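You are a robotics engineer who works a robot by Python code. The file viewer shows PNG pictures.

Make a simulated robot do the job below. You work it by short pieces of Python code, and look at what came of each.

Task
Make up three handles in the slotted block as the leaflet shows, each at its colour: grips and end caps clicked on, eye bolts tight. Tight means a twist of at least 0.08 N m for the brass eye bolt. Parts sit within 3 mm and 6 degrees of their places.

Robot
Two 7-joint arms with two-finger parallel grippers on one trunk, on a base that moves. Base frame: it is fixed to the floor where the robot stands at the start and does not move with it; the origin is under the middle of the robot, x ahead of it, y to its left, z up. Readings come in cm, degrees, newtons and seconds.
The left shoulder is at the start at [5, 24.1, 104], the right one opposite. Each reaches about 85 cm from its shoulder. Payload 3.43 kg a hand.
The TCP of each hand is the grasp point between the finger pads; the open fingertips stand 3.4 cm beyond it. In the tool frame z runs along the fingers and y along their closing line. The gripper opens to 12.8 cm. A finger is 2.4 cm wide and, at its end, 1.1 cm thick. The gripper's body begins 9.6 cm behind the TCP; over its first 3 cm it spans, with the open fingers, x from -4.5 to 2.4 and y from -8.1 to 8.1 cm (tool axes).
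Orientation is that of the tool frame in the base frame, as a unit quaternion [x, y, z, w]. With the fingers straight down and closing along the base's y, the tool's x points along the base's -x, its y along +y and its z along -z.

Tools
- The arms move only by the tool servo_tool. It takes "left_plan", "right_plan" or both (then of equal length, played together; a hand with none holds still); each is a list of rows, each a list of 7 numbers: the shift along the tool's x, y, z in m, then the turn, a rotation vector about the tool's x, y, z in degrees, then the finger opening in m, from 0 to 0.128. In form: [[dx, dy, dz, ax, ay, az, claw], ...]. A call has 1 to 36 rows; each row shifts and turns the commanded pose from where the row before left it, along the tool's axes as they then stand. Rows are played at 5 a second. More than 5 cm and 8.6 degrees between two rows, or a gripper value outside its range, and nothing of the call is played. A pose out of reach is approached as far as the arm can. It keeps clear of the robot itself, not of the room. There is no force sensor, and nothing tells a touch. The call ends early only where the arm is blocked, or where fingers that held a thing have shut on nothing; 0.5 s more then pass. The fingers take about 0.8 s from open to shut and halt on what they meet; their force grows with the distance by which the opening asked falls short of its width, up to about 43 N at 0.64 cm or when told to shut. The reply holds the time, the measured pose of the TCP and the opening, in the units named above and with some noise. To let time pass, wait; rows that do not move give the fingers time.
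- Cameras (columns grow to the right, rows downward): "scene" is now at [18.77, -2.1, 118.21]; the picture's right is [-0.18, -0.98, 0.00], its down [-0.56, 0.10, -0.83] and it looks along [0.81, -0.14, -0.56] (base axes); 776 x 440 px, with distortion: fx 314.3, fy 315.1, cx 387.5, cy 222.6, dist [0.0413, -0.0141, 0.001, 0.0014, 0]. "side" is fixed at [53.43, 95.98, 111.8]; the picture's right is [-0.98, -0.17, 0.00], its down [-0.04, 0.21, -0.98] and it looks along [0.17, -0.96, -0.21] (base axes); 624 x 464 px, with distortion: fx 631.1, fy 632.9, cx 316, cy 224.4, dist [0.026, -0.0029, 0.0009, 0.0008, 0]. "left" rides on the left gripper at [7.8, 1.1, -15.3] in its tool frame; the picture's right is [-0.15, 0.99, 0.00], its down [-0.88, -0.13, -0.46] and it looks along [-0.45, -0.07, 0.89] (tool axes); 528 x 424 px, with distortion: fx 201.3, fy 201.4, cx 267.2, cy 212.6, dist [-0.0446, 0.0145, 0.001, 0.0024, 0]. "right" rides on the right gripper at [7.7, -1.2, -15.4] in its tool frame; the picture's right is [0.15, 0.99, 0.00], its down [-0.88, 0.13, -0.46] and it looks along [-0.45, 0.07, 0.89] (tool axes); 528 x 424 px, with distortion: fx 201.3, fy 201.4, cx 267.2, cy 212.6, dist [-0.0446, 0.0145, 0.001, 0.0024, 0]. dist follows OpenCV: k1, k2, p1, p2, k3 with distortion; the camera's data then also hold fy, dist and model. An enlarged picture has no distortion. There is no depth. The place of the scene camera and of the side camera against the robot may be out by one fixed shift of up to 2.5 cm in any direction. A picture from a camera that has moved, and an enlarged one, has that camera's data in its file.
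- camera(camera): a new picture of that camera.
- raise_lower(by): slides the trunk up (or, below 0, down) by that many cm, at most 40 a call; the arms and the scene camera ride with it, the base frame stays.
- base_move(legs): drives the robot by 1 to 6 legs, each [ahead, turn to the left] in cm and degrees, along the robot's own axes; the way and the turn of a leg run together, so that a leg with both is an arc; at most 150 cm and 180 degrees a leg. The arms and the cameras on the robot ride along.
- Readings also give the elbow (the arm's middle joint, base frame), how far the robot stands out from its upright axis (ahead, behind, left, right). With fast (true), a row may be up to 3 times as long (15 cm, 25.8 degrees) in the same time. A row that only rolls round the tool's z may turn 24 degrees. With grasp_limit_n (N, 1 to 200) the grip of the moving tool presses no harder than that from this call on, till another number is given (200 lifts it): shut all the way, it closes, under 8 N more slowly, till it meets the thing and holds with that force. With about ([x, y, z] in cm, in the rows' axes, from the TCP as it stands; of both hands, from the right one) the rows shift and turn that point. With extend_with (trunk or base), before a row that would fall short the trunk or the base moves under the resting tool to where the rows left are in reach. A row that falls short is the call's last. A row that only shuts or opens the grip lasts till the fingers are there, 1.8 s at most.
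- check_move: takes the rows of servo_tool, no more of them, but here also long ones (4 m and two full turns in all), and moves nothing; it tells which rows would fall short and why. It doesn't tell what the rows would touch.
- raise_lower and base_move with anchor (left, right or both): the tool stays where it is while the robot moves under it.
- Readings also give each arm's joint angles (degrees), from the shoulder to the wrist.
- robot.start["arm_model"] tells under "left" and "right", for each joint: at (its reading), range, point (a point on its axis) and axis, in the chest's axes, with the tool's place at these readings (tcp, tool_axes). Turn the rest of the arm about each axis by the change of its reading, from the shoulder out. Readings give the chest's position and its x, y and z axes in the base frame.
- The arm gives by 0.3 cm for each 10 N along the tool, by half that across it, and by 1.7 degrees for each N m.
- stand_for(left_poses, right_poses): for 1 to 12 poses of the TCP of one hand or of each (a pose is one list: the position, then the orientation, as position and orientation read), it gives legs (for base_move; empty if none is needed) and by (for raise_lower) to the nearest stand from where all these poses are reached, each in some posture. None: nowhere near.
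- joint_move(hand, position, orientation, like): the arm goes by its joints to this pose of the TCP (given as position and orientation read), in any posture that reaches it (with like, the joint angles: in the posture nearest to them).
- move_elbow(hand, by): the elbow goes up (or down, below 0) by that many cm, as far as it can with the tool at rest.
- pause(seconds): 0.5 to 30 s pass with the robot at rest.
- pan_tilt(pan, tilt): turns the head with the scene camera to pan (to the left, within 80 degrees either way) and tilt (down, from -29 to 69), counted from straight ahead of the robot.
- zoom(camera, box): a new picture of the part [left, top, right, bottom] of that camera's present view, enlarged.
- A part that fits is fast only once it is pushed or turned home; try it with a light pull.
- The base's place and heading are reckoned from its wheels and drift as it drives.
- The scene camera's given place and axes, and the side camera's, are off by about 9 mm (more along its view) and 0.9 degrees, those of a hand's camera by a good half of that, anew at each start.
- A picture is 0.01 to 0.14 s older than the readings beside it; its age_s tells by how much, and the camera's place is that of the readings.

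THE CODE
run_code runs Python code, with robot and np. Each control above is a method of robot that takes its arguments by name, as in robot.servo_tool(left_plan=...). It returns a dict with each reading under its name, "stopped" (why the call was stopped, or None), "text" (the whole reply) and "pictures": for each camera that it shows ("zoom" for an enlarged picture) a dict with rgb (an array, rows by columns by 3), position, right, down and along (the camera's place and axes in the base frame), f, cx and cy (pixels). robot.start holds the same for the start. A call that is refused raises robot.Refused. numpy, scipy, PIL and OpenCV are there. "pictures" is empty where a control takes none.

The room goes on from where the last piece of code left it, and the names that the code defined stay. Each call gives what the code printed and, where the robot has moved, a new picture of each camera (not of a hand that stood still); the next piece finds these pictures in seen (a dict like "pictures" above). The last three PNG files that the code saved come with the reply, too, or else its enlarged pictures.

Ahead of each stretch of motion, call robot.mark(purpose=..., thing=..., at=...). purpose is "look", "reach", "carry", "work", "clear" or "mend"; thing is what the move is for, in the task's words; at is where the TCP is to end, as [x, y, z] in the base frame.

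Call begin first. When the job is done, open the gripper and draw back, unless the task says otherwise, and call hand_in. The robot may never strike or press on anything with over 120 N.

Request:
begin()

```text
The code runs in /workdir/runs/start0.
t: 0.0
left_position: [39.8, 19.11, 115.48]
left_orientation: [-0.001, 1.0, -0.001, 0.0]
left_finger_gap: 12.81
left_joint angles: [141.6, 32.6, -100.1, 79.1, -49.2, 115.2, -127.9]
left_elbow: [21.85, 39.06, 124.9]
right_position: [40.01, -18.56, 106.33]
right_orientation: [0.0, 1.0, 0.001, -0.001]
right_finger_gap: 12.83
right_joint angles: [118.5, 38.9, -78.8, 95.6, -62.7, 115.2, -114.8]
right_elbow: [27.05, -42.25, 116.42]
trunk travel left (down, up): [-21.1, 19.0]
robot x, y, heading: [-0.01, -0.18, 0.1]
stands out: [44.5, 28.0, 45.9, 48.8]
chest position: [0.03, 0.0, 103.89]
chest axes: [[1.0, 0.0, 0.0], [0.0, 1.0, 0.0], [0.0, 0.0, 1.0]]
head pan, tilt: [-10.1, 34.3]
at 0 s; pictures: scene, right, left, side
```

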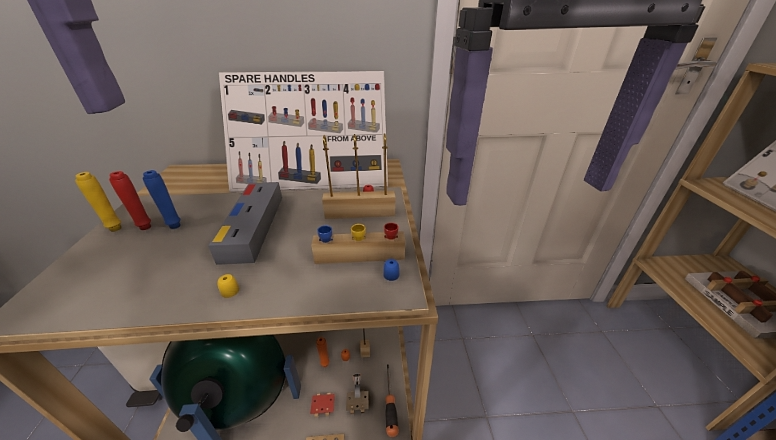

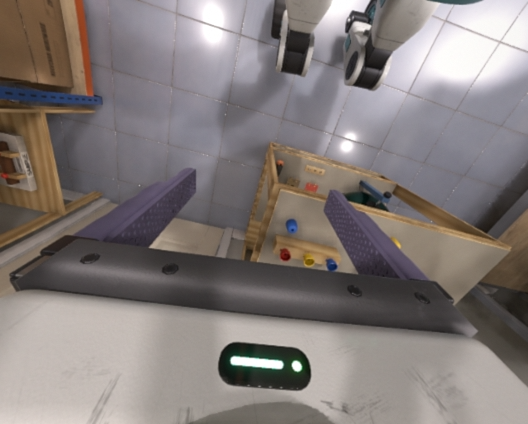

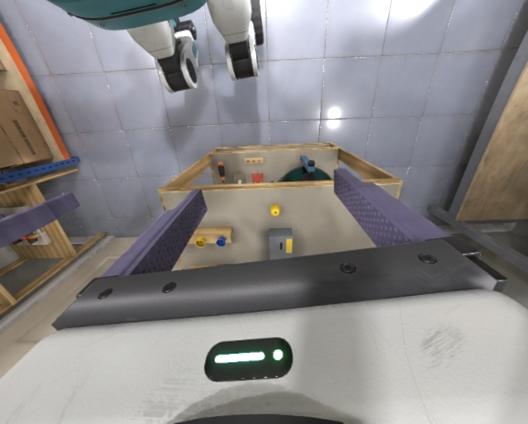

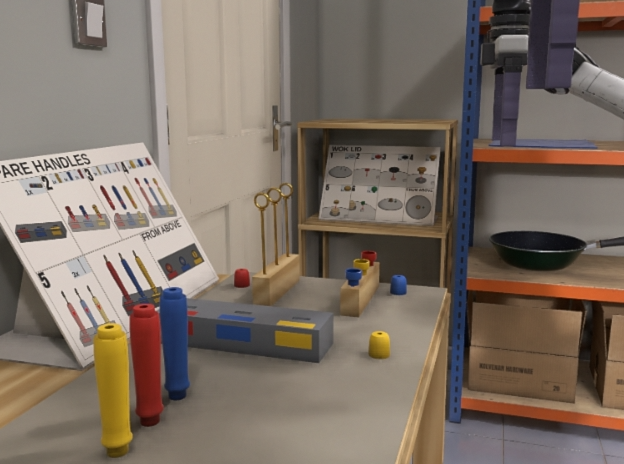

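```python
from PIL import Image
def sv(p,name): Image.fromarray(p['rgb']).save(name)
r=robot.zoom(camera='scene',box=[210,62,400,200]); p=r['pictures']['zoom']; sv(p,'a.png'); print(r['text']); print({k:v for k,v in p.items() if k!='rgb'}, p['rgb'].shape)
r=robot.zoom(camera='scene',box=[218,80,308,140]); sv(r['pictures']['zoom'],'b.png')
r=robot.zoom(camera='scene',box=[300,80,390,140]); sv(r['pictures']['zoom'],'c.png')
print(robot.start['arm_model'])
print(robot.start.keys())
```

```text
3.24 times; it has an f, cx and cy of its own
{'position': array([ 18.77,  -2.1 , 118.21]), 'right': array([-0.1754, -0.9845,  0.    ]), 'down': array([-0.5551,  0.0989, -0.8259]), 'along': array([ 0.8131, -0.1448, -0.5638]), 'f': 1019.1, 'cx': 652.8, 'cy': 515.1, 'age_s': 0.111} (443, 776, 3)
{'left': {'at': [141.64, 32.57, -100.12, 79.1, -49.2, 115.16, -127.9], 'range': [[-66.0, 170.0], [-23.0, 147.0], [-147.0, 147.0], [2.0, 144.0], [-164.0, 164.0], [-115.0, 115.0], [-172.0, 172.0]], 'point': [[5.0, 17.68, 0.0], [5.0, 24.12, 0.0], [9.86, 29.12, 6.15], [22.15, 39.15, 21.1], [28.35, 33.67, 26.37], [39.71, 19.13, 35.06], [39.71, 19.13, 29.56]], 'axis': [[0.0, -1.0, 0.0], [-0.7841, 0.0, 0.6206], [-0.523, -0.5384, -0.6608], [0.7132, 0.148, -0.6851], [-0.5571, 0.7129, -0.426], [0.7881, 0.6156, -0.0004], [-0.0002, 0.001, 1.0]], 'slides': [False, False, False, False, False, False, False], 'tcp': [39.72, 19.11, 11.46], 'tool_axes': [[-1.0, -0.0017, -0.0002], [-0.0017, 1.0, -0.001], [0.0002, -0.001, -1.0]]}, 'right': {'at': [118.48, 38.94, -78.84, 95.65, -62.69, 115.16, -114.83], 'range': [[-66.0, 170.0], [-23.0, 147.0], [-147.0, 147.0], [2.0, 144.0], [-164.0, 164.0], [-115.0, 115.0], [-172.0, 172.0]], 'point': [[5.0, -17.67, 0.0], [5.0, -24.11, 0.0], [11.36, -29.96, 3.45], [27.09, -42.07, 12.42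], [32.19, -35.29, 17.34], [39.95, -18.54, 26.02], [39.95, -18.54, 20.52]], 'axis': [[0.0, -1.0, 0.0], [0.4768, 0.0, -0.879], [0.6836, -0.6286, 0.3709], [-0.5747, -0.1505, 0.8044], [0.3804, 0.8212, 0.4254], [-0.9075, 0.42, 0.0006], [-0.0004, 0.0005, -1.0]], 'slides': [False, False, False, False, False, False, False], 'tcp': [39.94, -18.53, 2.42], 'tool_axes': [[-1.0, 0.0001, 0.0004], [0.0001, 1.0, 0.0005], [-0.0004, 0.0005, -1.0]]}}
dict_keys(['stopped', 'text', 't', 'left_position', 'left_orientation', 'left_finger_gap', 'left_joint angles', 'left_elbow', 'right_position', 'right_orientation', 'right_finger_gap', 'right_joint angles', 'right_elbow', 'trunk travel left (down, up)', 'robot x, y, heading', 'stands out', 'chest position', 'chest axes', 'head pan, tilt', 'pictures', 'arm_model'])
at 0 s; pictures: a.png, b.png, c.png
```

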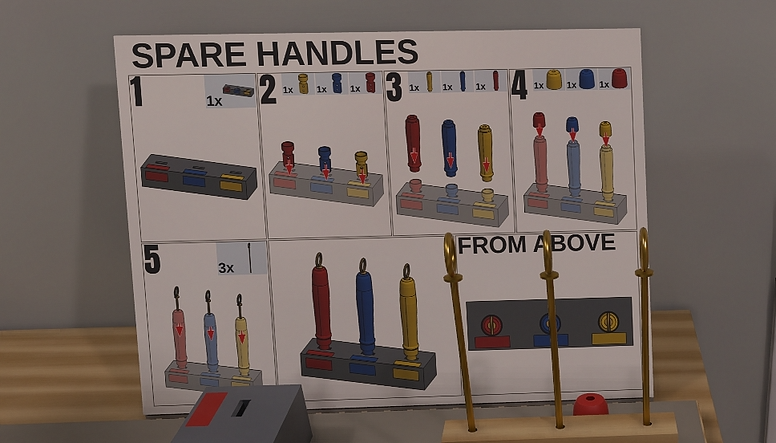

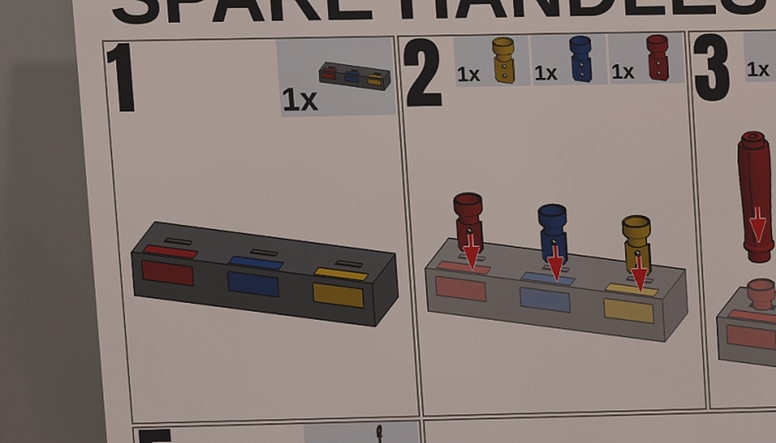

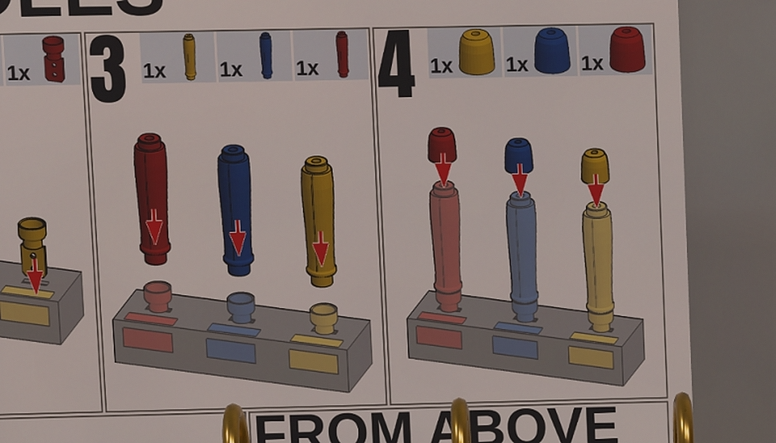

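```python
def zm(cam,box,name):
    r=robot.zoom(camera=cam,box=box); p=r['pictures']['zoom']; sv(p,name); return p
zm('scene',[220,130,300,195],'a.png')
zm('scene',[310,130,390,195],'b.png')
zm('scene',[266,82,310,130],'c.png')
```

```text
at 0 s; pictures: a.png, b.png, c.png
```

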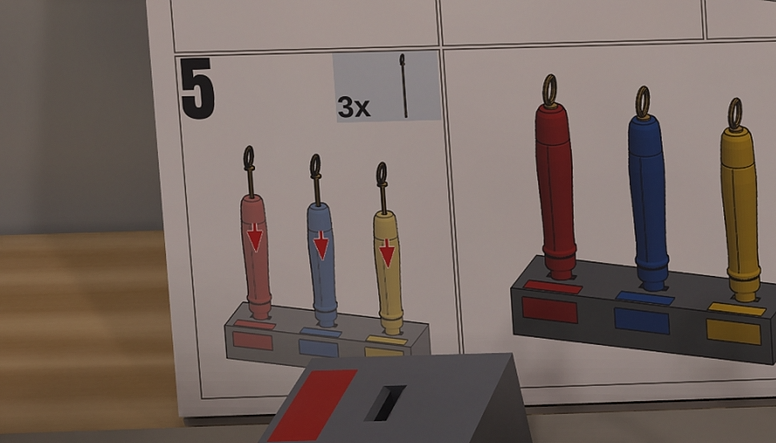

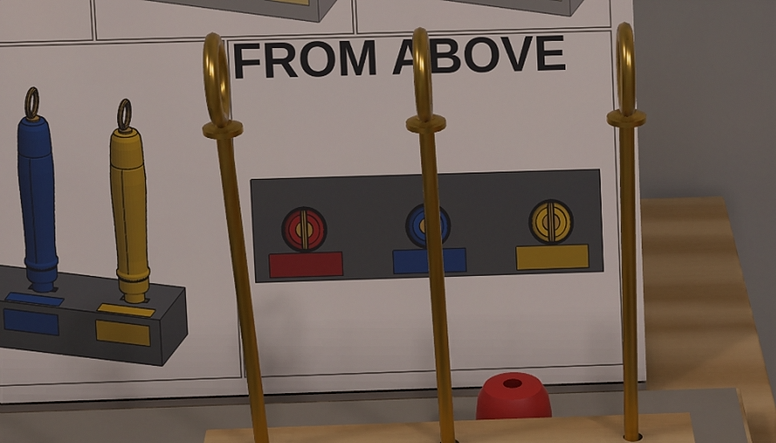

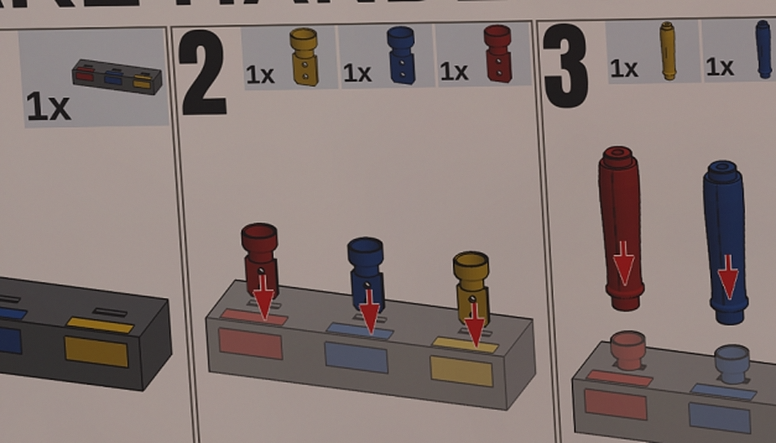

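```python
Zblock=zm('scene',[180,175,320,305],'a.png')
Zrack=zm('scene',[300,210,420,290],'b.png')
Zgrips=zm('scene',[60,160,200,240],'c.png')
```

```text
at 0 s; pictures: a.png, b.png, c.png
```

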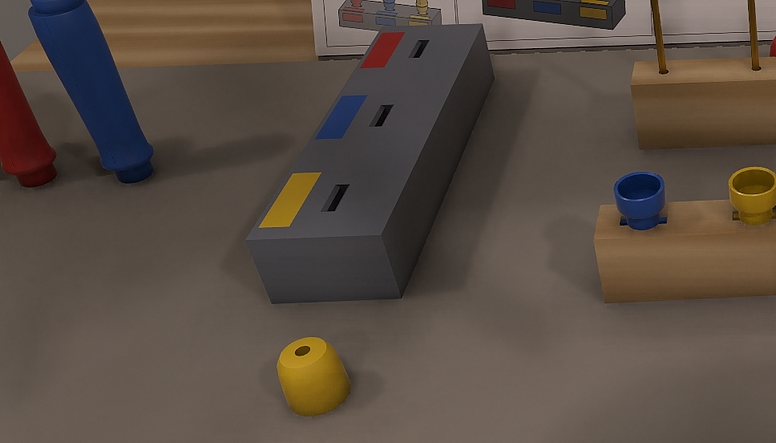

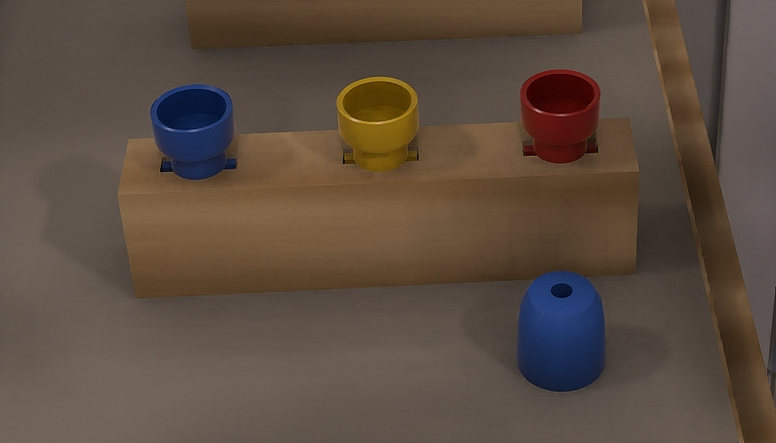

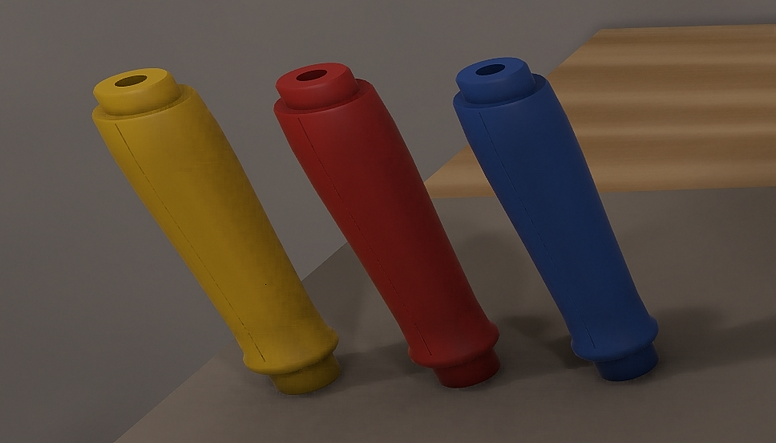

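```python
Sblock=zm('side',[170,270,400,380],'a.png')
Srack=zm('side',[310,235,430,325],'b.png')
Sgrips=zm('side',[50,280,250,464],'c.png')
```

```text
at 0 s; pictures: a.png, b.png, c.png
```

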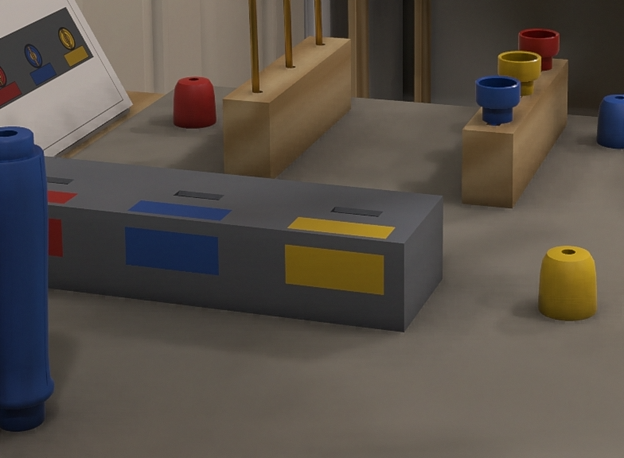

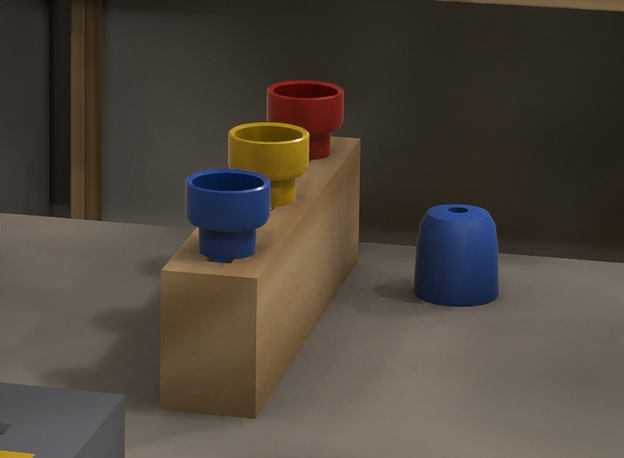

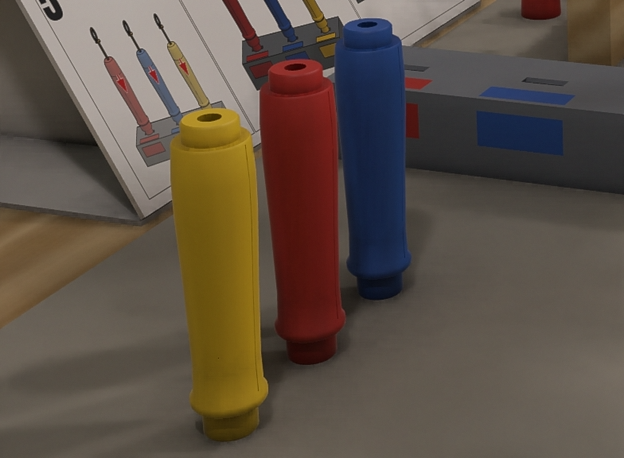

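```python
import cv2
from scipy.spatial.transform import Rotation as Rot
np.set_printoptions(precision=3,suppress=True,linewidth=160)
def Rc(p): return np.array([p['right'],p['down'],p['along']]).T
def ray(p,u,v):
    if p.get('dist') is not None:
        K=np.array([[p['f'],0,p['cx']],[0,p.get('fy',p['f']),p['cy']],[0,0,1]])
        x,y=cv2.undistortPointsIter(np.array([[[u,v]]],float),K,np.array(p['dist'],float),None,None,(cv2.TERM_CRITERIA_COUNT|cv2.TERM_CRITERIA_EPS,50,1e-9))[0,0]
    else:
        x,y=(u-p['cx'])/p['f'],(v-p['cy'])/p.get('fy',p['f'])
    d=Rc(p)@np.array([x,y,1]); return np.array(p['position'],float),d/np.linalg.norm(d)
def proj(p,X):
    X=np.atleast_2d(np.array(X,float))
    c=(X-np.array(p['position']))@Rc(p)
    K=np.array([[p['f'],0,p['cx']],[0,p.get('fy',p['f']),p['cy']],[0,0,1]])
    d=np.array(p['dist'],float) if p.get('dist') is not None else np.zeros(5)
    return cv2.projectPoints(c,np.zeros(3),np.zeros(3),K,d)[0][:,0].squeeze()
def tri(*obs):
    A=np.zeros((3,3));b=np.zeros(3);rs=[]
    for p,u,v in obs:
        o,d=ray(p,u,v);M=np.eye(3)-np.outer(d,d);A+=M;b+=M@o;rs.append((o,M))
    X=np.linalg.solve(A,b); return X,[round(float(np.linalg.norm(M@(X-o))),3) for o,M in rs]
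def onz(p,u,v,z):
    o,d=ray(p,u,v); return o+d*(z-o[2])/d[2]
print('ycap top',tri((Zblock,302.5,351),(Sblock,569,251.5)))
print('yslot',tri((Zblock,335.5,197.5),(Sblock,357,211.5)))
print('bslot',tri((Zblock,382.5,115),(Sblock,198,195)))
print('corner',tri((Zblock,247,239),(Sblock,405,243)), tri((Zblock,382,235),(Sblock,443,195)),tri((Zblock,271,303),(Sblock,403,331)))
print('bsock',tri((Zrack,192.5,107),(Srack,227,180)))
print('ysock',tri((Zrack,377.5,99),(Srack,268,132.5)))
print('rsock',tri((Zrack,560,92),(Srack,305,90)))
print('bcap',tri((Zrack,561.5,290.5),(Srack,457.5,210)))
print('ygrip',tri((Zgrips,131,81),(Sgrips,209,117)))
print('rgrip',tri((Zgrips,311,75),(Sgrips,294,67)))
print('bgrip',tri((Zgrips,490,69),(Sgrips,368,24)))
for k,p in robot.start['pictures'].items(): print(k,{a:b for a,b in p.items() if a!='rgb'})
Zb=zm('scene',[305,125,415,225],'a.png')
Sb=zm('side',[215,175,335,310],'b.png')
Sh=zm('side',[450,0,624,160],'c.png')
```

```text
ycap top (array([59.443, 17.449, 81.201]), [0.954, 0.954])
yslot (array([69.789, 17.598, 82.745]), [1.0, 1.0])
bslot (array([78.157, 16.545, 82.761]), [1.033, 1.033])
corner (array([66.782, 21.356, 82.743]), [0.996, 0.996]) (array([65.981, 14.546, 82.71 ]), [0.976, 0.976]) (array([66.865, 21.509, 78.335]), [0.963, 0.963])
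bsock (array([64.833,  1.054, 84.934]), [1.034, 1.034])
ysock (array([64.198, -4.804, 84.921]), [1.069, 1.069])
rsock (array([ 63.552, -10.65 ,  84.894]), [1.092, 1.092])
bcap (array([58.324, -9.723, 81.109]), [1.074, 1.074])
ygrip (array([82.361, 44.655, 91.023]), [0.855, 0.855])
rgrip (array([81.738, 38.813, 91.012]), [0.889, 0.889])
bgrip (array([81.033, 32.896, 91.03 ]), [0.929, 0.929])
scene {'position': array([ 18.77,  -2.1 , 118.21]), 'right': array([-0.175, -0.985,  0.   ]), 'down': array([-0.555,  0.099, -0.826]), 'along': array([ 0.813, -0.145, -0.564]), 'f': 314.3, 'cx': 387.5, 'cy': 222.6, 'fy': 315.1, 'dist': array([ 0.041, -0.014,  0.001,  0.001,  0.   ]), 'model': 'radial', 'age_s': 0.111}
right {'position': array([ 32.28, -19.64, 121.65]), 'right': array([-0.145,  0.989, -0.001]), 'down': array([0.881, 0.13 , 0.454]), 'along': array([ 0.45 ,  0.066, -0.891]), 'f': 201.3, 'cx': 267.2, 'cy': 212.6, 'fy': 201.4, 'dist': array([-0.045,  0.015,  0.001,  0.002,  0.   ]), 'model': 'radial', 'age_s': 0.111}
left {'position': array([ 31.86,  20.31, 130.83]), 'right': array([ 0.144,  0.99 , -0.001]), 'down': array([ 0.881, -0.128,  0.456]), 'along': array([ 0.451, -0.067, -0.89 ]), 'f': 201.3, 'cx': 267.2, 'cy': 212.6, 'fy': 201.4, 'dist': array([-0.045,  0.015,  0.001,  0.002,  0.   ]), 'model': 'radial', 'age_s': 0.122}
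side {'position': array([ 53.43,  95.98, 111.8 ]), 'right': array([-0.985, -0.174,  0.   ]), 'down': array([-0.036,  0.206, -0.978]), 'along': array([ 0.17 , -0.963, -0.209]), 'f': 631.1, 'cx': 316.0, 'cy': 224.4, 'fy': 632.9, 'dist': array([ 0.026, -0.003,  0.001,  0.001,  0.   ]), 'model': 'radial', 'age_s': 0.133}
at 0 s; pictures: a.png, b.png, c.png
```

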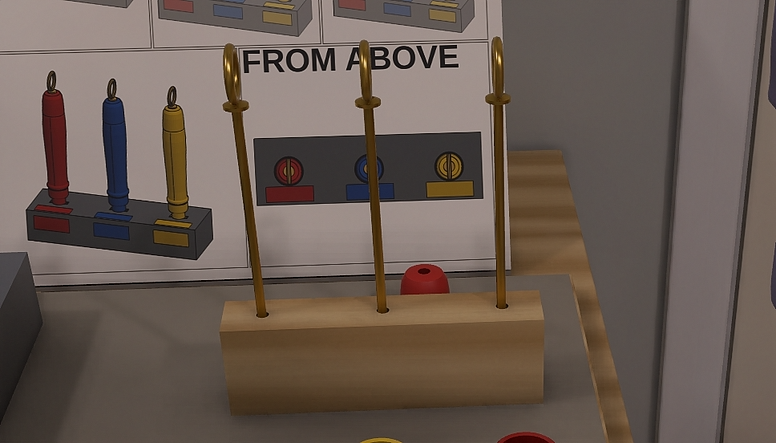

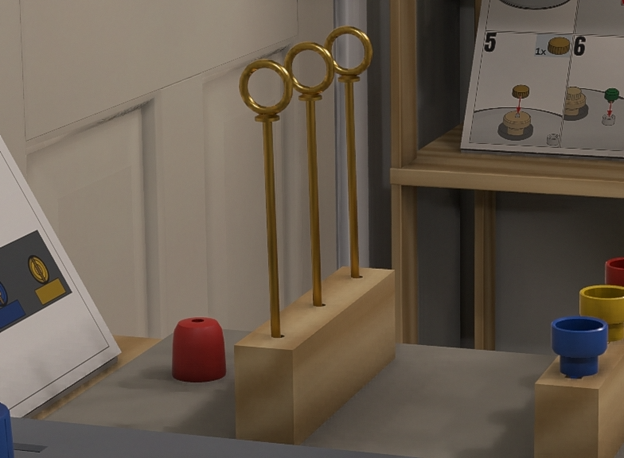

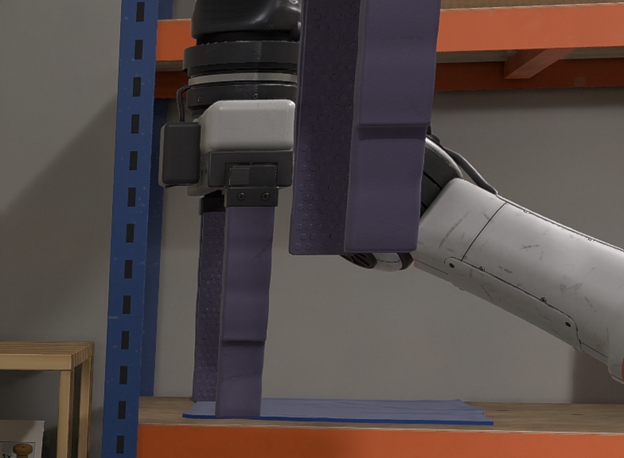

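```python
P0=robot.start['pictures']
for uv in [(435,318),(300,325),(100,337),(0,343)]: print('table edge',onz(P0['scene'],*uv,78))
for uv in [(160,190),(400,181)]: print('table edge L',onz(P0['left'],*uv,78))
for uv in [(218,147),(335,144)]: print('table legs L',onz(P0['left'],*uv,0),onz(P0['left'],*uv,20))
for uv in [(182,91),(244,79)]: print('wheel L',onz(P0['left'],*uv,8))
for uv in [(291,75),(362,89)]: print('wheel R',onz(P0['right'],*uv,8))
print(tri((P0['left'],182,91),(P0['right'],291,75)))
for uv in [(120,30)]: print('body L',[onz(P0['left'],*uv,z) for z in (30,50,70,90)])
print('bolt',tri((Zb,262,315),(Sb,277,336)),tri((Zb,382,311),(Sb,319,305)),tri((Zb,502,307),(Sb,357,277)))
print('collar',tri((Zb,236,105),(Sb,267,118)),tri((Zb,368,101),(Sb,310,96)),tri((Zb,498,98),(Sb,349,78)))
print('top',tri((Zb,229,44),(Sb,265,59)))
print('rcap',tri((Zb,424,271),(Sb,198,320)))
print(robot.stand_for(right_poses=[[86.5,15.5,118,0,1,0,0],[86.5,15.5,100,0,1,0,0],[64,-10,88,0,1,0,0],[85,-8,84,0,1,0,0]],left_poses=[[82,44,92,0,1,0,0],[86.5,15.5,100,0,1,0,0]])['text'])
L0=zm('left',[180,185,310,275],'a.png')
R0=zm('right',[255,195,365,280],'b.png')
zm('left',[40,0,290,120],'c.png')
```

```text
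table edge [ 49.442 -15.11   78.   ]
table edge [51.829  5.628 78.   ]
table edge [55.124 34.106 78.   ]
table edge [56.607 47.619 78.   ]
table edge L [ 47.121 -12.693  78.   ]
table edge L [54.15  54.023 78.   ]
table legs L [ 47.647 -13.588   0.   ] [45.233 -8.406 20.   ]
table legs L [56.459 59.364  0.   ] [52.698 53.394 20.   ]
wheel L [ 15.345 -23.54    8.   ]
wheel L [15.166 10.281  8.   ]
wheel R [ 15.108 -10.863   8.   ]
wheel R [15.522 24.678  8.   ]
(array([ 19.39 , -13.119,  37.16 ]), [0.123, 0.123])
body L [array([ -5.779, -33.399,  30.   ]), array([  1.687, -22.745,  50.   ]), array([  9.153, -12.092,  70.   ]), array([16.618, -1.439, 90.   ])]
bolt (array([79.488, -0.479, 83.239]), [1.087, 1.087]) (array([78.825, -6.324, 83.222]), [1.115, 1.115]) (array([ 78.173, -12.225,  83.194]), [1.145, 1.145])
collar (array([79.652, -0.446, 93.947]), [1.085, 1.085]) (array([79.001, -6.311, 93.985]), [1.086, 1.086]) (array([ 78.338, -12.137,  93.956]), [1.112, 1.112])
top (array([79.66 , -0.466, 96.745]), [1.067, 1.067])
rcap (array([86.104, -9.268, 81.312]), [1.189, 1.189])
legs: None
by: None
at 0 s; pictures: scene, side, a.png, b.png, c.png
```

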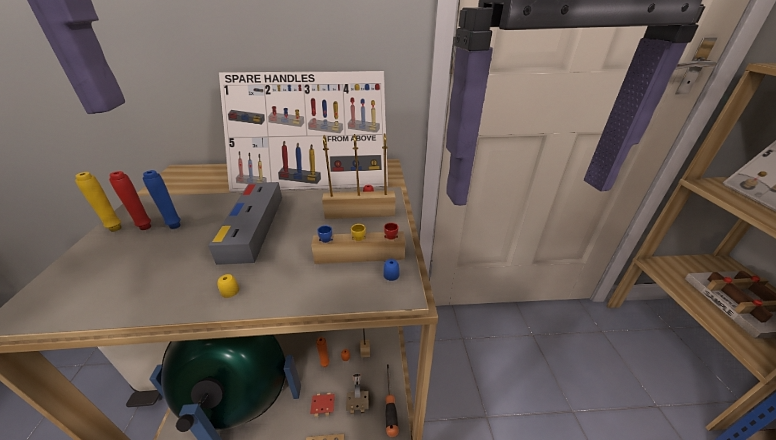

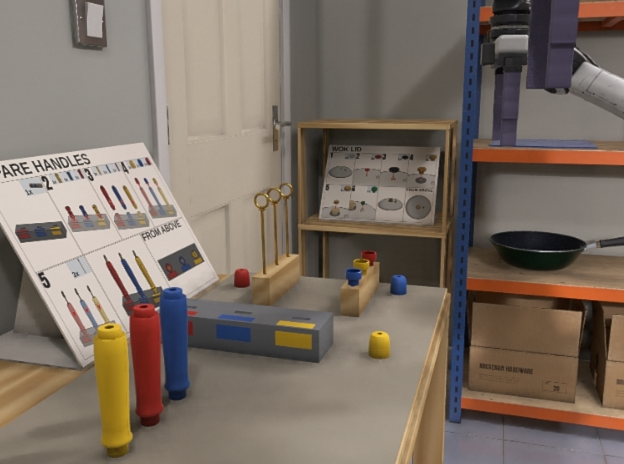

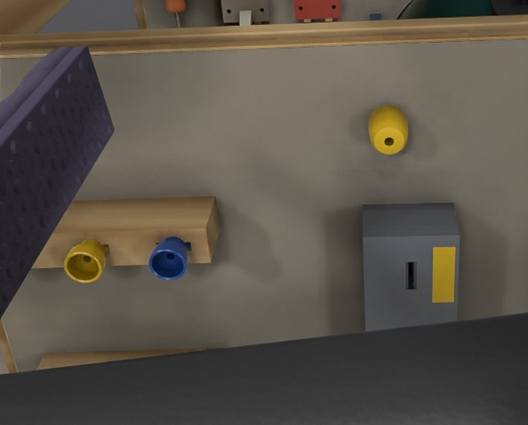

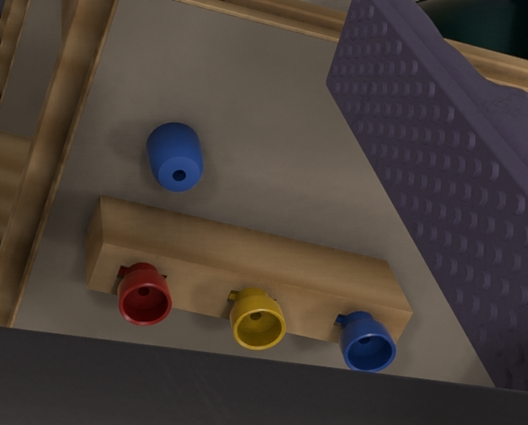

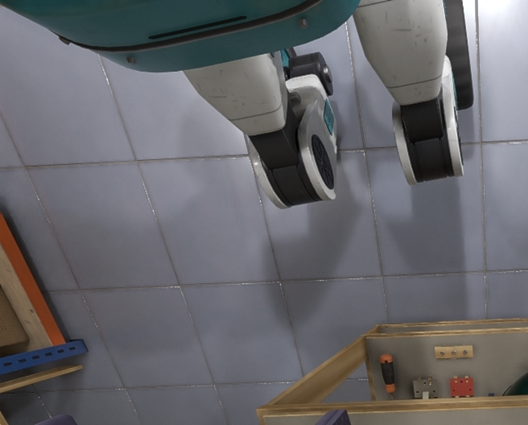

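```python
from scipy.optimize import least_squares
def corr(p,c):
    q=dict(p); R=Rot.from_rotvec(np.radians(c[3:6])).as_matrix()
    q['position']=np.array(p['position'])+c[:3]
    for k in('right','down','along'): q[k]=R@np.array(p[k])
    return q
OB={
'ycap':[('sc',Zblock,302.5,351),('sd',Sblock,569,251.5),('L',L0,389,141.5)],
'yslot':[('sc',Zblock,335.5,197.5),('sd',Sblock,357,211.5),('L',L0,411,275.5)],
'bslot':[('sc',Zblock,382.5,115),('sd',Sblock,198,195)],
'c1':[('sc',Zblock,247,239),('sd',Sblock,405,243),('L',L0,460.5,235)],
'c2':[('sc',Zblock,382,235),('sd',Sblock,443,195),('L',L0,363,236.5)],
'c1b':[('sc',Zblock,271,303),('sd',Sblock,403,331),('L',L0,453.5,202.5)],
'bsock':[('sc',Zrack,192.5,107),('sd',Srack,227,180),('L',L0,168,264),('R',R0,368.5,353)],
'ysock':[('sc',Zrack,377.5,99),('sd',Srack,268,132.5),('L',L0,83,267),('R',R0,259,330)],
'rsock':[('sc',Zrack,560,92),('sd',Srack,305,90),('R',R0,145,304.5)],
'bcap':[('sc',Zrack,561.5,290.5),('sd',Srack,457.5,210),('R',R0,179,175)],
'ygrip':[('sc',Zgrips,131,81),('sd',Sgrips,209,117)],
'rgrip':[('sc',Zgrips,311,75),('sd',Sgrips,294,67)],
'bgrip':[('sc',Zgrips,490,69),('sd',Sgrips,368,24)],
'col1':[('sc',Zb,236,105),('sd',Sb,267,118)],
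'col2':[('sc',Zb,368,101),('sd',Sb,310,96)],
'col3':[('sc',Zb,498,98),('sd',Sb,349,78)],
'rcap':[('sc',Zb,424,271),('sd',Sb,198,320)],
}
cams=['sc','sd','L','R']; sig={'sc':[1.5]*3+[.9]*3,'sd':[1.5]*3+[.9]*3,'L':[.4]*3+[.4]*3,'R':[.4]*3+[.4]*3}
names=list(OB); X0=np.array([tri(*[o[1:] for o in OB[n]])[0] for n in names])
def res(x):
    C={c:x[6*i:6*i+6] for i,c in enumerate(cams)}; X=x[24:].reshape(-1,3); r=[]
    for c in cams: r+=list(C[c]/sig[c])
    for n,Xn in zip(names,X):
        for c,p,u,v in OB[n]: r+=list((proj(corr(p,C[c]),Xn)-[u,v])/0.7)
    D=dict(zip(names,X))
    for a,b in [('ycap','bcap'),('ycap','rcap'),('bsock','rsock'),('ygrip','bgrip')]: r.append((D[a][2]-D[b][2])/0.02)
    return np.array(r)
s=least_squares(res,np.r_[np.zeros(24),X0.ravel()]); print(s.cost); print(s.x[:24].reshape(4,6))
W0=dict(zip(names,s.x[24:].reshape(-1,3))); C0={c:s.x[6*i:6*i+6] for i,c in enumerate(cams)}
for n in names: print(n,W0[n])
sc=corr(P0['scene'],C0['sc']); pl=corr(P0['left'],C0['L']); pr=corr(P0['right'],C0['R']); sd=corr(P0['side'],C0['sd'])
print('shelf red plate',tri((sc,322,404),(pl,258,178),(pr,312,187)))
print('table corner',tri((sc,437,314),(pl,159,191),(pr,277,184)))
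print('wok stand',tri((sc,183,424),(pl,309,167)))
print('leaflet', tri((sc,385,71),(sd,143,142)), tri((sc,387,186),(sd,218,277)), tri((sc,230,191),(sd,83,367)))
zm('scene',[130,320,450,440],'a.png'); zm('right',[260,130,450,240],'b.png');zm('left',[200,135,350,200],'c.png')
```

```text
11.752201274300472
[[-2.279  0.6   -0.597  0.305  0.492 -0.201]
 [-0.384  1.941 -0.049 -0.421 -0.012 -0.317]
 [ 0.188 -0.492  0.018 -0.2   -0.221 -0.264]
 [ 0.001  0.311  0.028  0.168 -0.057  0.349]]
ycap [58.046 18.086 80.597]
yslot [68.612 18.29  82.085]
bslot [77.112 17.246 82.06 ]
c1 [65.569 22.137 82.094]
c2 [64.709 15.208 82.078]
c1b [65.598 22.216 77.642]
bsock [63.491  1.524 84.349]
ysock [62.812 -4.406 84.365]
rsock [ 62.118 -10.331  84.348]
bcap [56.738 -9.349 80.597]
ygrip [81.567 45.912 90.404]
rgrip [80.926 39.97  90.389]
bgrip [80.199 33.948 90.406]
col1 [78.709 -0.003 93.376]
col2 [78.018 -5.977 93.42 ]
col3 [ 77.313 -11.908  93.399]
rcap [85.029 -8.976 80.596]
shelf red plate (array([64.485,  9.251, 23.006]), [0.008, 0.528, 0.525])
table corner (array([ 47.578, -14.753,  76.885]), [0.245, 0.412, 0.407])
wok stand (array([55.589, 34.463, 45.507]), [1.131, 1.131])
leaflet (array([106.512, -17.106, 102.618]), [0.004, 0.004]) (array([ 91.463, -14.835,  76.932]), [0.18, 0.18]) (array([96.266, 26.509, 76.707]), [0.053, 0.053])
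at 0 s; pictures: a.png, b.png, c.png
```

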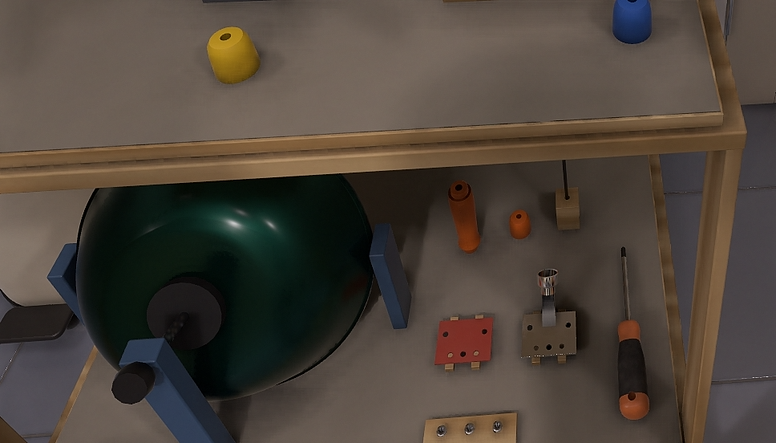

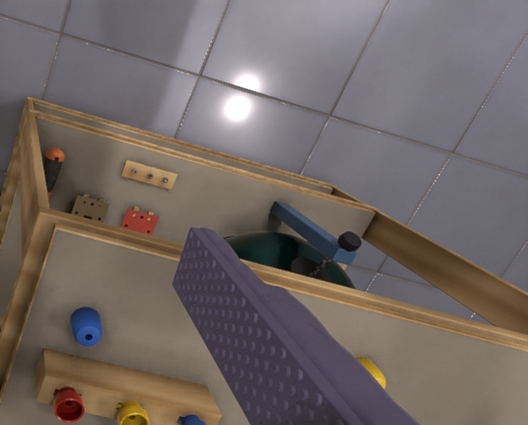

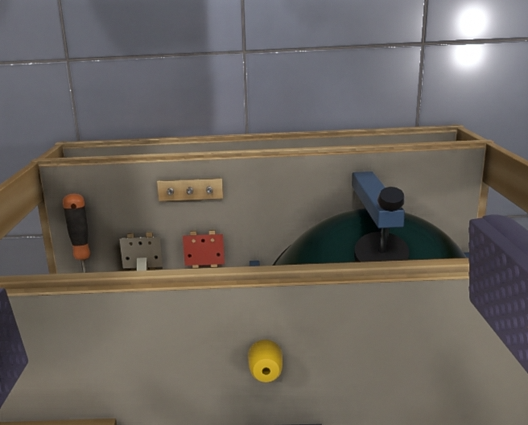

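```python
AM=robot.start['arm_model']
def fk(q,h='left'):
    m=AM[h]; R=np.eye(3); t=np.zeros(3); pts=[]
    for i in range(7):
        a=np.array(m['axis'][i]);a=a/np.linalg.norm(a);p=np.array(m['point'][i])
        pts.append(R@p+t)
        Ri=Rot.from_rotvec(a*np.radians(q[i]-m['at'][i])).as_matrix()
        t=R@(p-Ri@p)+t; R=R@Ri
    return R@np.array(m['tcp'])+t, R@np.array(m['tool_axes']).T, pts
def Rz(a): return Rot.from_euler('z',a,degrees=True).as_matrix()
RD=np.diag([-1.,1,-1])
def down(yaw): return Rz(yaw)@RD
def ik(pos,R,stand,q0=None,h='left',ez=None):
    x,y,hd,zc=stand; pc=Rz(-hd)@(np.array(pos)-[x,y,zc]); Rch=Rz(-hd)@R
    rg=np.array(AM[h]['range']); q0=np.clip(AM[h]['at'] if q0 is None else q0,rg[:,0]+1,rg[:,1]-1)
    def f(q):
        p,Rq,pts=fk(q,h); r=np.r_[p-pc,Rot.from_matrix(Rq@Rch.T).as_rotvec()*30,(q-q0)*1e-4]
        return r
    s=least_squares(f,q0,bounds=(rg[:,0],rg[:,1])); p,Rq,pts=fk(s.x,h)
    return s.x,np.linalg.norm(s.fun[:6]),Rz(hd)@pts[3]+[x,y,zc],np.linalg.norm(pts[5]-pts[1])
T=-6.8
tests={'rsock':([62.1,-10.3,86],T),'bsock':([63.5,1.5,86],T),'rslot':([85.6,16.2,86],T+90),'yslot':([68.6,18.3,86],T+90),'ygrip':([81.6,45.9,89],T),'ycap':([58,18,81.6],T),'bcap':([56.7,-9.3,81.6],T),'rcap':([85,-9,81.6],T+180),'bolt3':([77.3,-11.9,97],T),'rbolt':([85.6,16.2,119],T),'ybolt':([68.6,18.3,119],T)}
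for stand in [(24,-4.2,-20,119),(23,-5.1,-25,119),(22,-4.3,-22,116)]:
    print(stand)
    for n,(p,yw) in tests.items():
        q,e,el,d=ik(p,down(yw),stand,q0=np.array([90,30,-80,70,-70,90,-100+yw])); print(' ',n,q.round(0),round(e,2),el.round(0),round(d,1))
for uv in [(262,45),(196,35)]: print([onz(pl,*uv,z) for z in (0,8,16)])
```

```text
(24, -4.2, -20, 119)
  rsock [  80.   27.  -96.  110. -103.   83.  -83.] 0.0 [ 67.  19. 114.] 38.1
  bsock [  77.   51.  -95.  124. -105.   82.  -92.] 0.0 [ 64.  31. 114.] 32.0
  rslot [ 80.  58. -93.  79. -93.  78. -55.] 0.0 [ 62.  34. 116.] 49.6
  yslot [  76.   81.  -94.  122. -102.   76.  -35.] 0.0 [ 53.  43. 117.] 33.1
  ygrip [ 124.   87. -138.   78.  -90.   75. -172.] 4.17 [ 51.  45. 119.] 50.0
  ycap [  67.   87. -103.  139. -119.   68. -109.] 0.0 [ 51.  45. 117.] 25.2
  bcap [  72.   26.  -99.  117. -112.   82.  -74.] 0.0 [ 67.  19. 110.] 35.5
  rcap [ 79.  18. -97.  54. -92.  75.  50.] 0.0 [ 67.  14. 113.] 56.2
  bolt3 [  93.   24.  -91.   79.  -88.   90. -111.] 0.0 [ 68.  17. 120.] 49.5
  rbolt [ 119.   48.  -93.   63.  -81.  115. -150.] 0.0 [ 63.  31. 130.] 54.1
  ybolt [ 146.   69. -110.  107.  -61.  115. -126.] 0.0 [ 54.  41. 129.] 39.5
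(23, -5.1, -25, 119)
  rsock [  79.   36.  -95.  115. -104.   83.  -82.] 0.0 [ 68.  19. 114.] 36.1
  bsock [  76.   60.  -95.  128. -106.   81.  -93.] 0.0 [ 64.  31. 115.] 30.4
  rslot [ 79.  66. -92.  82. -93.  77. -56.] 0.0 [ 62.  34. 116.] 48.8
  yslot [  75.   90.  -95.  123. -101.   74.  -37.] 0.0 [ 52.  42. 118.] 32.5
  ygrip [  58.   95.  -74.   79.  -90.   74. -172.] 5.1 [ 50.  43. 120.] 49.7
  ycap [  66.   96. -105.  140. -120.   64. -111.] 0.0 [ 50.  43. 119.] 24.7
  bcap [  71.   34.  -98.  121. -113.   82.  -72.] 0.0 [ 67.  18. 110.] 33.5
  rcap [ 79.  28. -97.  61. -93.  75.  52.] 0.0 [ 68.  15. 113.] 54.6
  bolt3 [  92.   33.  -90.   85.  -88.   91. -110.] 0.0 [ 69.  17. 120.] 47.7
  rbolt [ 125.   56. -100.   66.  -80.  115. -151.] 0.0 [ 62.  30. 130.] 53.4
  ybolt [ 170.   73. -135.  108.  -61.  115. -129.] 0.28 [ 53.  40. 129.] 39.1
(22, -4.3, -22, 116)
  rsock [ 83.  31. -94. 111. -98.  85. -85.] 0.0 [ 66.  19. 113.] 38.0
  bsock [  81.   55.  -92.  124. -100.   85.  -95.] 0.0 [ 63.  31. 113.] 32.1
  rslot [ 83.  59. -92.  77. -92.  82. -57.] 0.0 [ 61.  33. 114.] 50.3
  yslot [ 79.  84. -91. 121. -97.  80. -37.] 0.0 [ 52.  43. 115.] 33.6
  ygrip [ 138.   88. -147.   76.  -91.   80. -172.] 4.86 [ 50.  44. 117.] 50.6
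  ycap [  71.   91.  -99.  140. -112.   72. -113.] 0.0 [ 48.  45. 115.] 24.9
  bcap [  76.   30.  -97.  118. -107.   84.  -75.] 0.0 [ 66.  19. 109.] 34.8
  rcap [ 82.  21. -96.  53. -91.  78.  48.] 0.0 [ 66.  14. 111.] 56.4
  bolt3 [  95.   26.  -90.   76.  -86.   93. -114.] 0.0 [ 67.  16. 119.] 50.4
  rbolt [ 126.   44. -104.   52.  -77.  115. -157.] 0.0 [ 61.  28. 130.] 56.6
  ybolt [ 158.   65. -124.  100.  -59.  115. -132.] 0.0 [ 52.  39. 129.] 42.4
[array([ 1.192, 20.975,  0.   ]), array([ 3.078, 20.904,  8.   ]), array([ 4.965, 20.833, 16.   ])]
[array([ -8.334, -11.965,   0.   ]), array([ -5.865, -10.022,   8.   ]), array([-3.396, -8.078, 16.   ])]
at 0 s; pictures: none, as the robot has not moved
```

```python
# keep sharp pictures from this first viewpoint
Z0={}
for n,b in {'ys':[205,210,290,268],'rs':[215,175,300,225],'rack':[305,215,410,270],'grips':[65,160,195,235],'bolts':[310,128,410,222]}.items(): Z0[n]=robot.zoom(camera='scene',box=b)['pictures']['zoom']
robot.mark(purpose='reach',thing='yellow socket of the handle',at=[69.3,-4.6,130.5])
r=robot.raise_lower(by=15); print(r['stopped'],r['chest position'],r['stands out'])
r=robot.base_move(legs=[[23.7,-25]]); print(r['text'])
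r=robot.pan_tilt(pan=50,tilt=46); print(r['text'])
```

```text
None [0.09, 0.01, 118.89] [44.5, 28.0, 46.0, 48.8]
t: 8.7
left_position: [64.14, -1.35, 130.42]
left_orientation: [0.194, 0.981, -0.001, 0.001]
left_finger_gap: 12.81
left_joint angles: [141.8, 32.5, -100.3, 79.1, -49.1, 115.1, -127.9]
left_elbow: [55.58, 23.7, 140.16]
right_position: [50.04, -36.13, 121.27]
right_orientation: [0.195, 0.981, -0.001, 0.0]
right_finger_gap: 12.83
right_joint angles: [118.6, 38.9, -78.9, 95.6, -62.6, 115.1, -114.8]
right_elbow: [29.18, -52.87, 131.22]
trunk travel left (down, up): [-36.1, 4.0]
robot x, y, heading: [19.93, -3.89, -22.3]
stands out: [44.5, 28.0, 45.9, 48.7]
chest position: [20.32, -3.86, 119.02]
chest axes: [[0.924, -0.3823, 0.0], [0.3823, 0.924, 0.0], [0.0, 0.0, 1.0]]
head pan, tilt: [-10.1, 34.3]
stopped in leg 1: the robot was blocked (the scanner: something stands in the base's way); the commanded pose is now the measured one
t: 10.3
left_position: [64.14, -1.36, 130.42]
left_orientation: [0.194, 0.981, -0.001, 0.001]
left_finger_gap: 12.81
left_joint angles: [141.8, 32.5, -100.3, 79.1, -49.1, 115.1, -127.9]
left_elbow: [55.58, 23.7, 140.16]
right_position: [50.04, -36.13, 121.28]
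right_orientation: [0.195, 0.981, -0.001, 0.0]
right_finger_gap: 12.83
right_joint angles: [118.6, 38.9, -78.9, 95.6, -62.6, 115.1, -114.8]
right_elbow: [29.18, -52.87, 131.22]
trunk travel left (down, up): [-36.1, 4.0]
robot x, y, heading: [19.93, -3.89, -22.3]
stands out: [44.5, 28.0, 45.9, 48.7]
chest position: [20.32, -3.86, 119.02]
chest axes: [[0.924, -0.3823, 0.0], [0.3823, 0.924, 0.0], [0.0, 0.0, 1.0]]
head pan, tilt: [50.0, 46.0]
at 10 s; pictures: scene, right, left, side, 027_zoom.png, 028_zoom.png, 029_zoom.png
```

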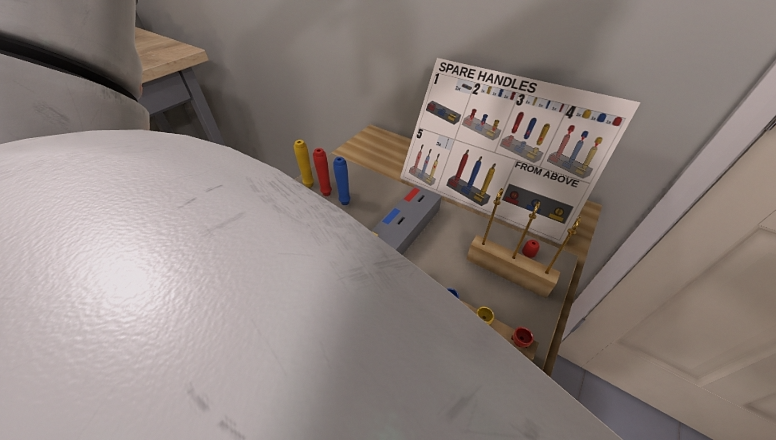

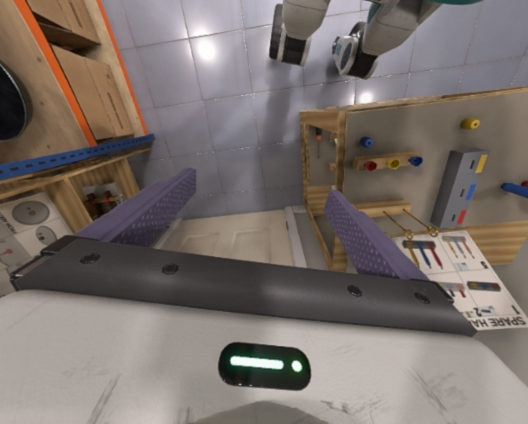

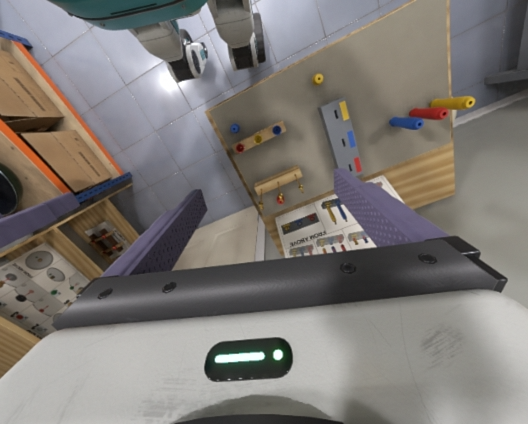

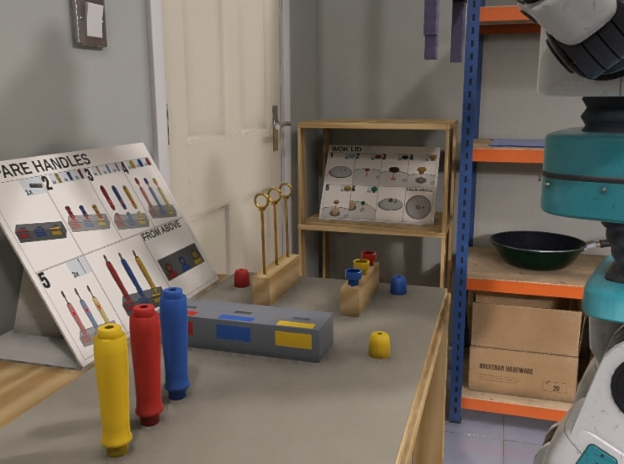

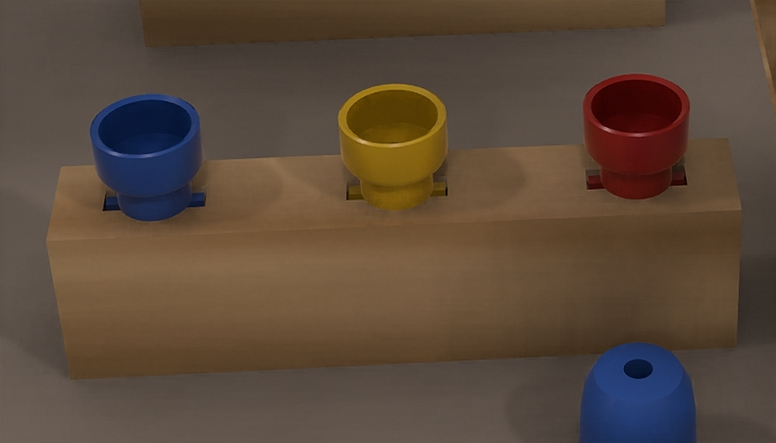

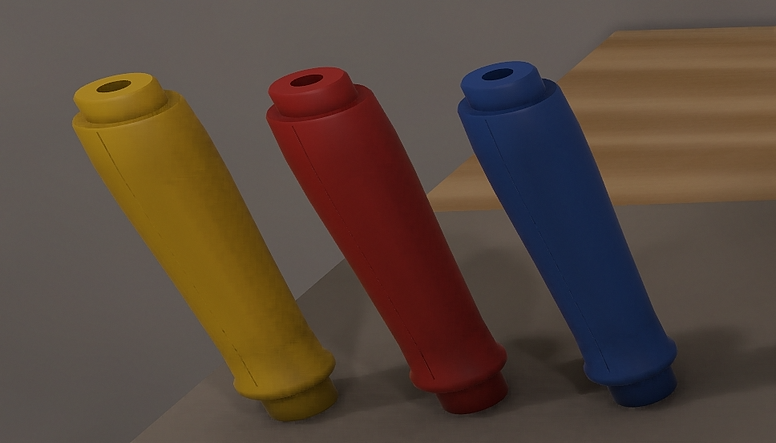

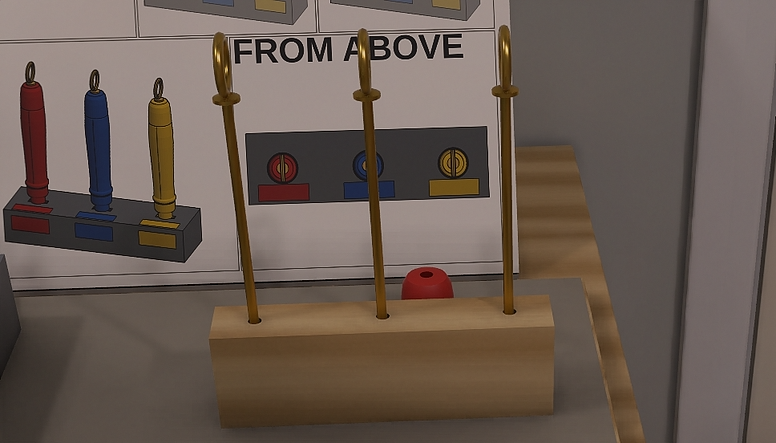

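```python
def corr(p,c):
    q=dict(p); R=Rc(p); U,_,Vt=np.linalg.svd(R); R=U@Vt
    q['position']=np.array(p['position'])+R@np.array(c[:3]); R=R@Rot.from_rotvec(np.radians(c[3:6])).as_matrix()
    q['right'],q['down'],q['along']=R.T
    return q
for i in range(4):
    r=robot.camera(camera='left'); p=r['pictures']['left']; print(p['position'],np.array(p['along'])*100,np.array(p['right'])*100,r.get('left_position'),r.get('t'))
print(r['text'])
for c in ('side','scene','side','scene'):
    p=robot.camera(camera=c)['pictures'][c]; print(c,p['position'],np.array(p['along'])*100)
P1=dict(seen)
L1a=zm('left',[295,65,400,180],'a.png')
L1b=zm('left',[215,115,325,210],'b.png')
L1c=zm('left',[385,75,480,150],'c.png')
print(L1a['f'],L1b['f'],L1c['f'])
```

```text
[ 57.41   2.67 145.96] [ 39.13 -23.36 -89.01] [51.29 85.85  0.02] None None
[ 57.41   2.67 145.96] [ 39.13 -23.36 -89.01] [51.29 85.85  0.02] None None
[ 57.41   2.67 145.96] [ 39.13 -23.36 -89.01] [51.29 85.85  0.02] None None
[ 57.41   2.67 145.96] [ 39.13 -23.36 -89.01] [51.29 85.85  0.02] None None
taken
side [ 53.42  95.98 111.8 ] [ 17.02 -96.29 -20.92]
scene [ 36.17  -1.62 130.85] [ 61.58  32.12 -71.95]
side [ 53.42  95.98 111.8 ] [ 17.02 -96.29 -20.92]
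scene [ 36.17  -1.62 130.85] [ 61.58  32.12 -71.95]
716.0 886.2 1070.6
at 10 s; pictures: a.png, b.png, c.png
```

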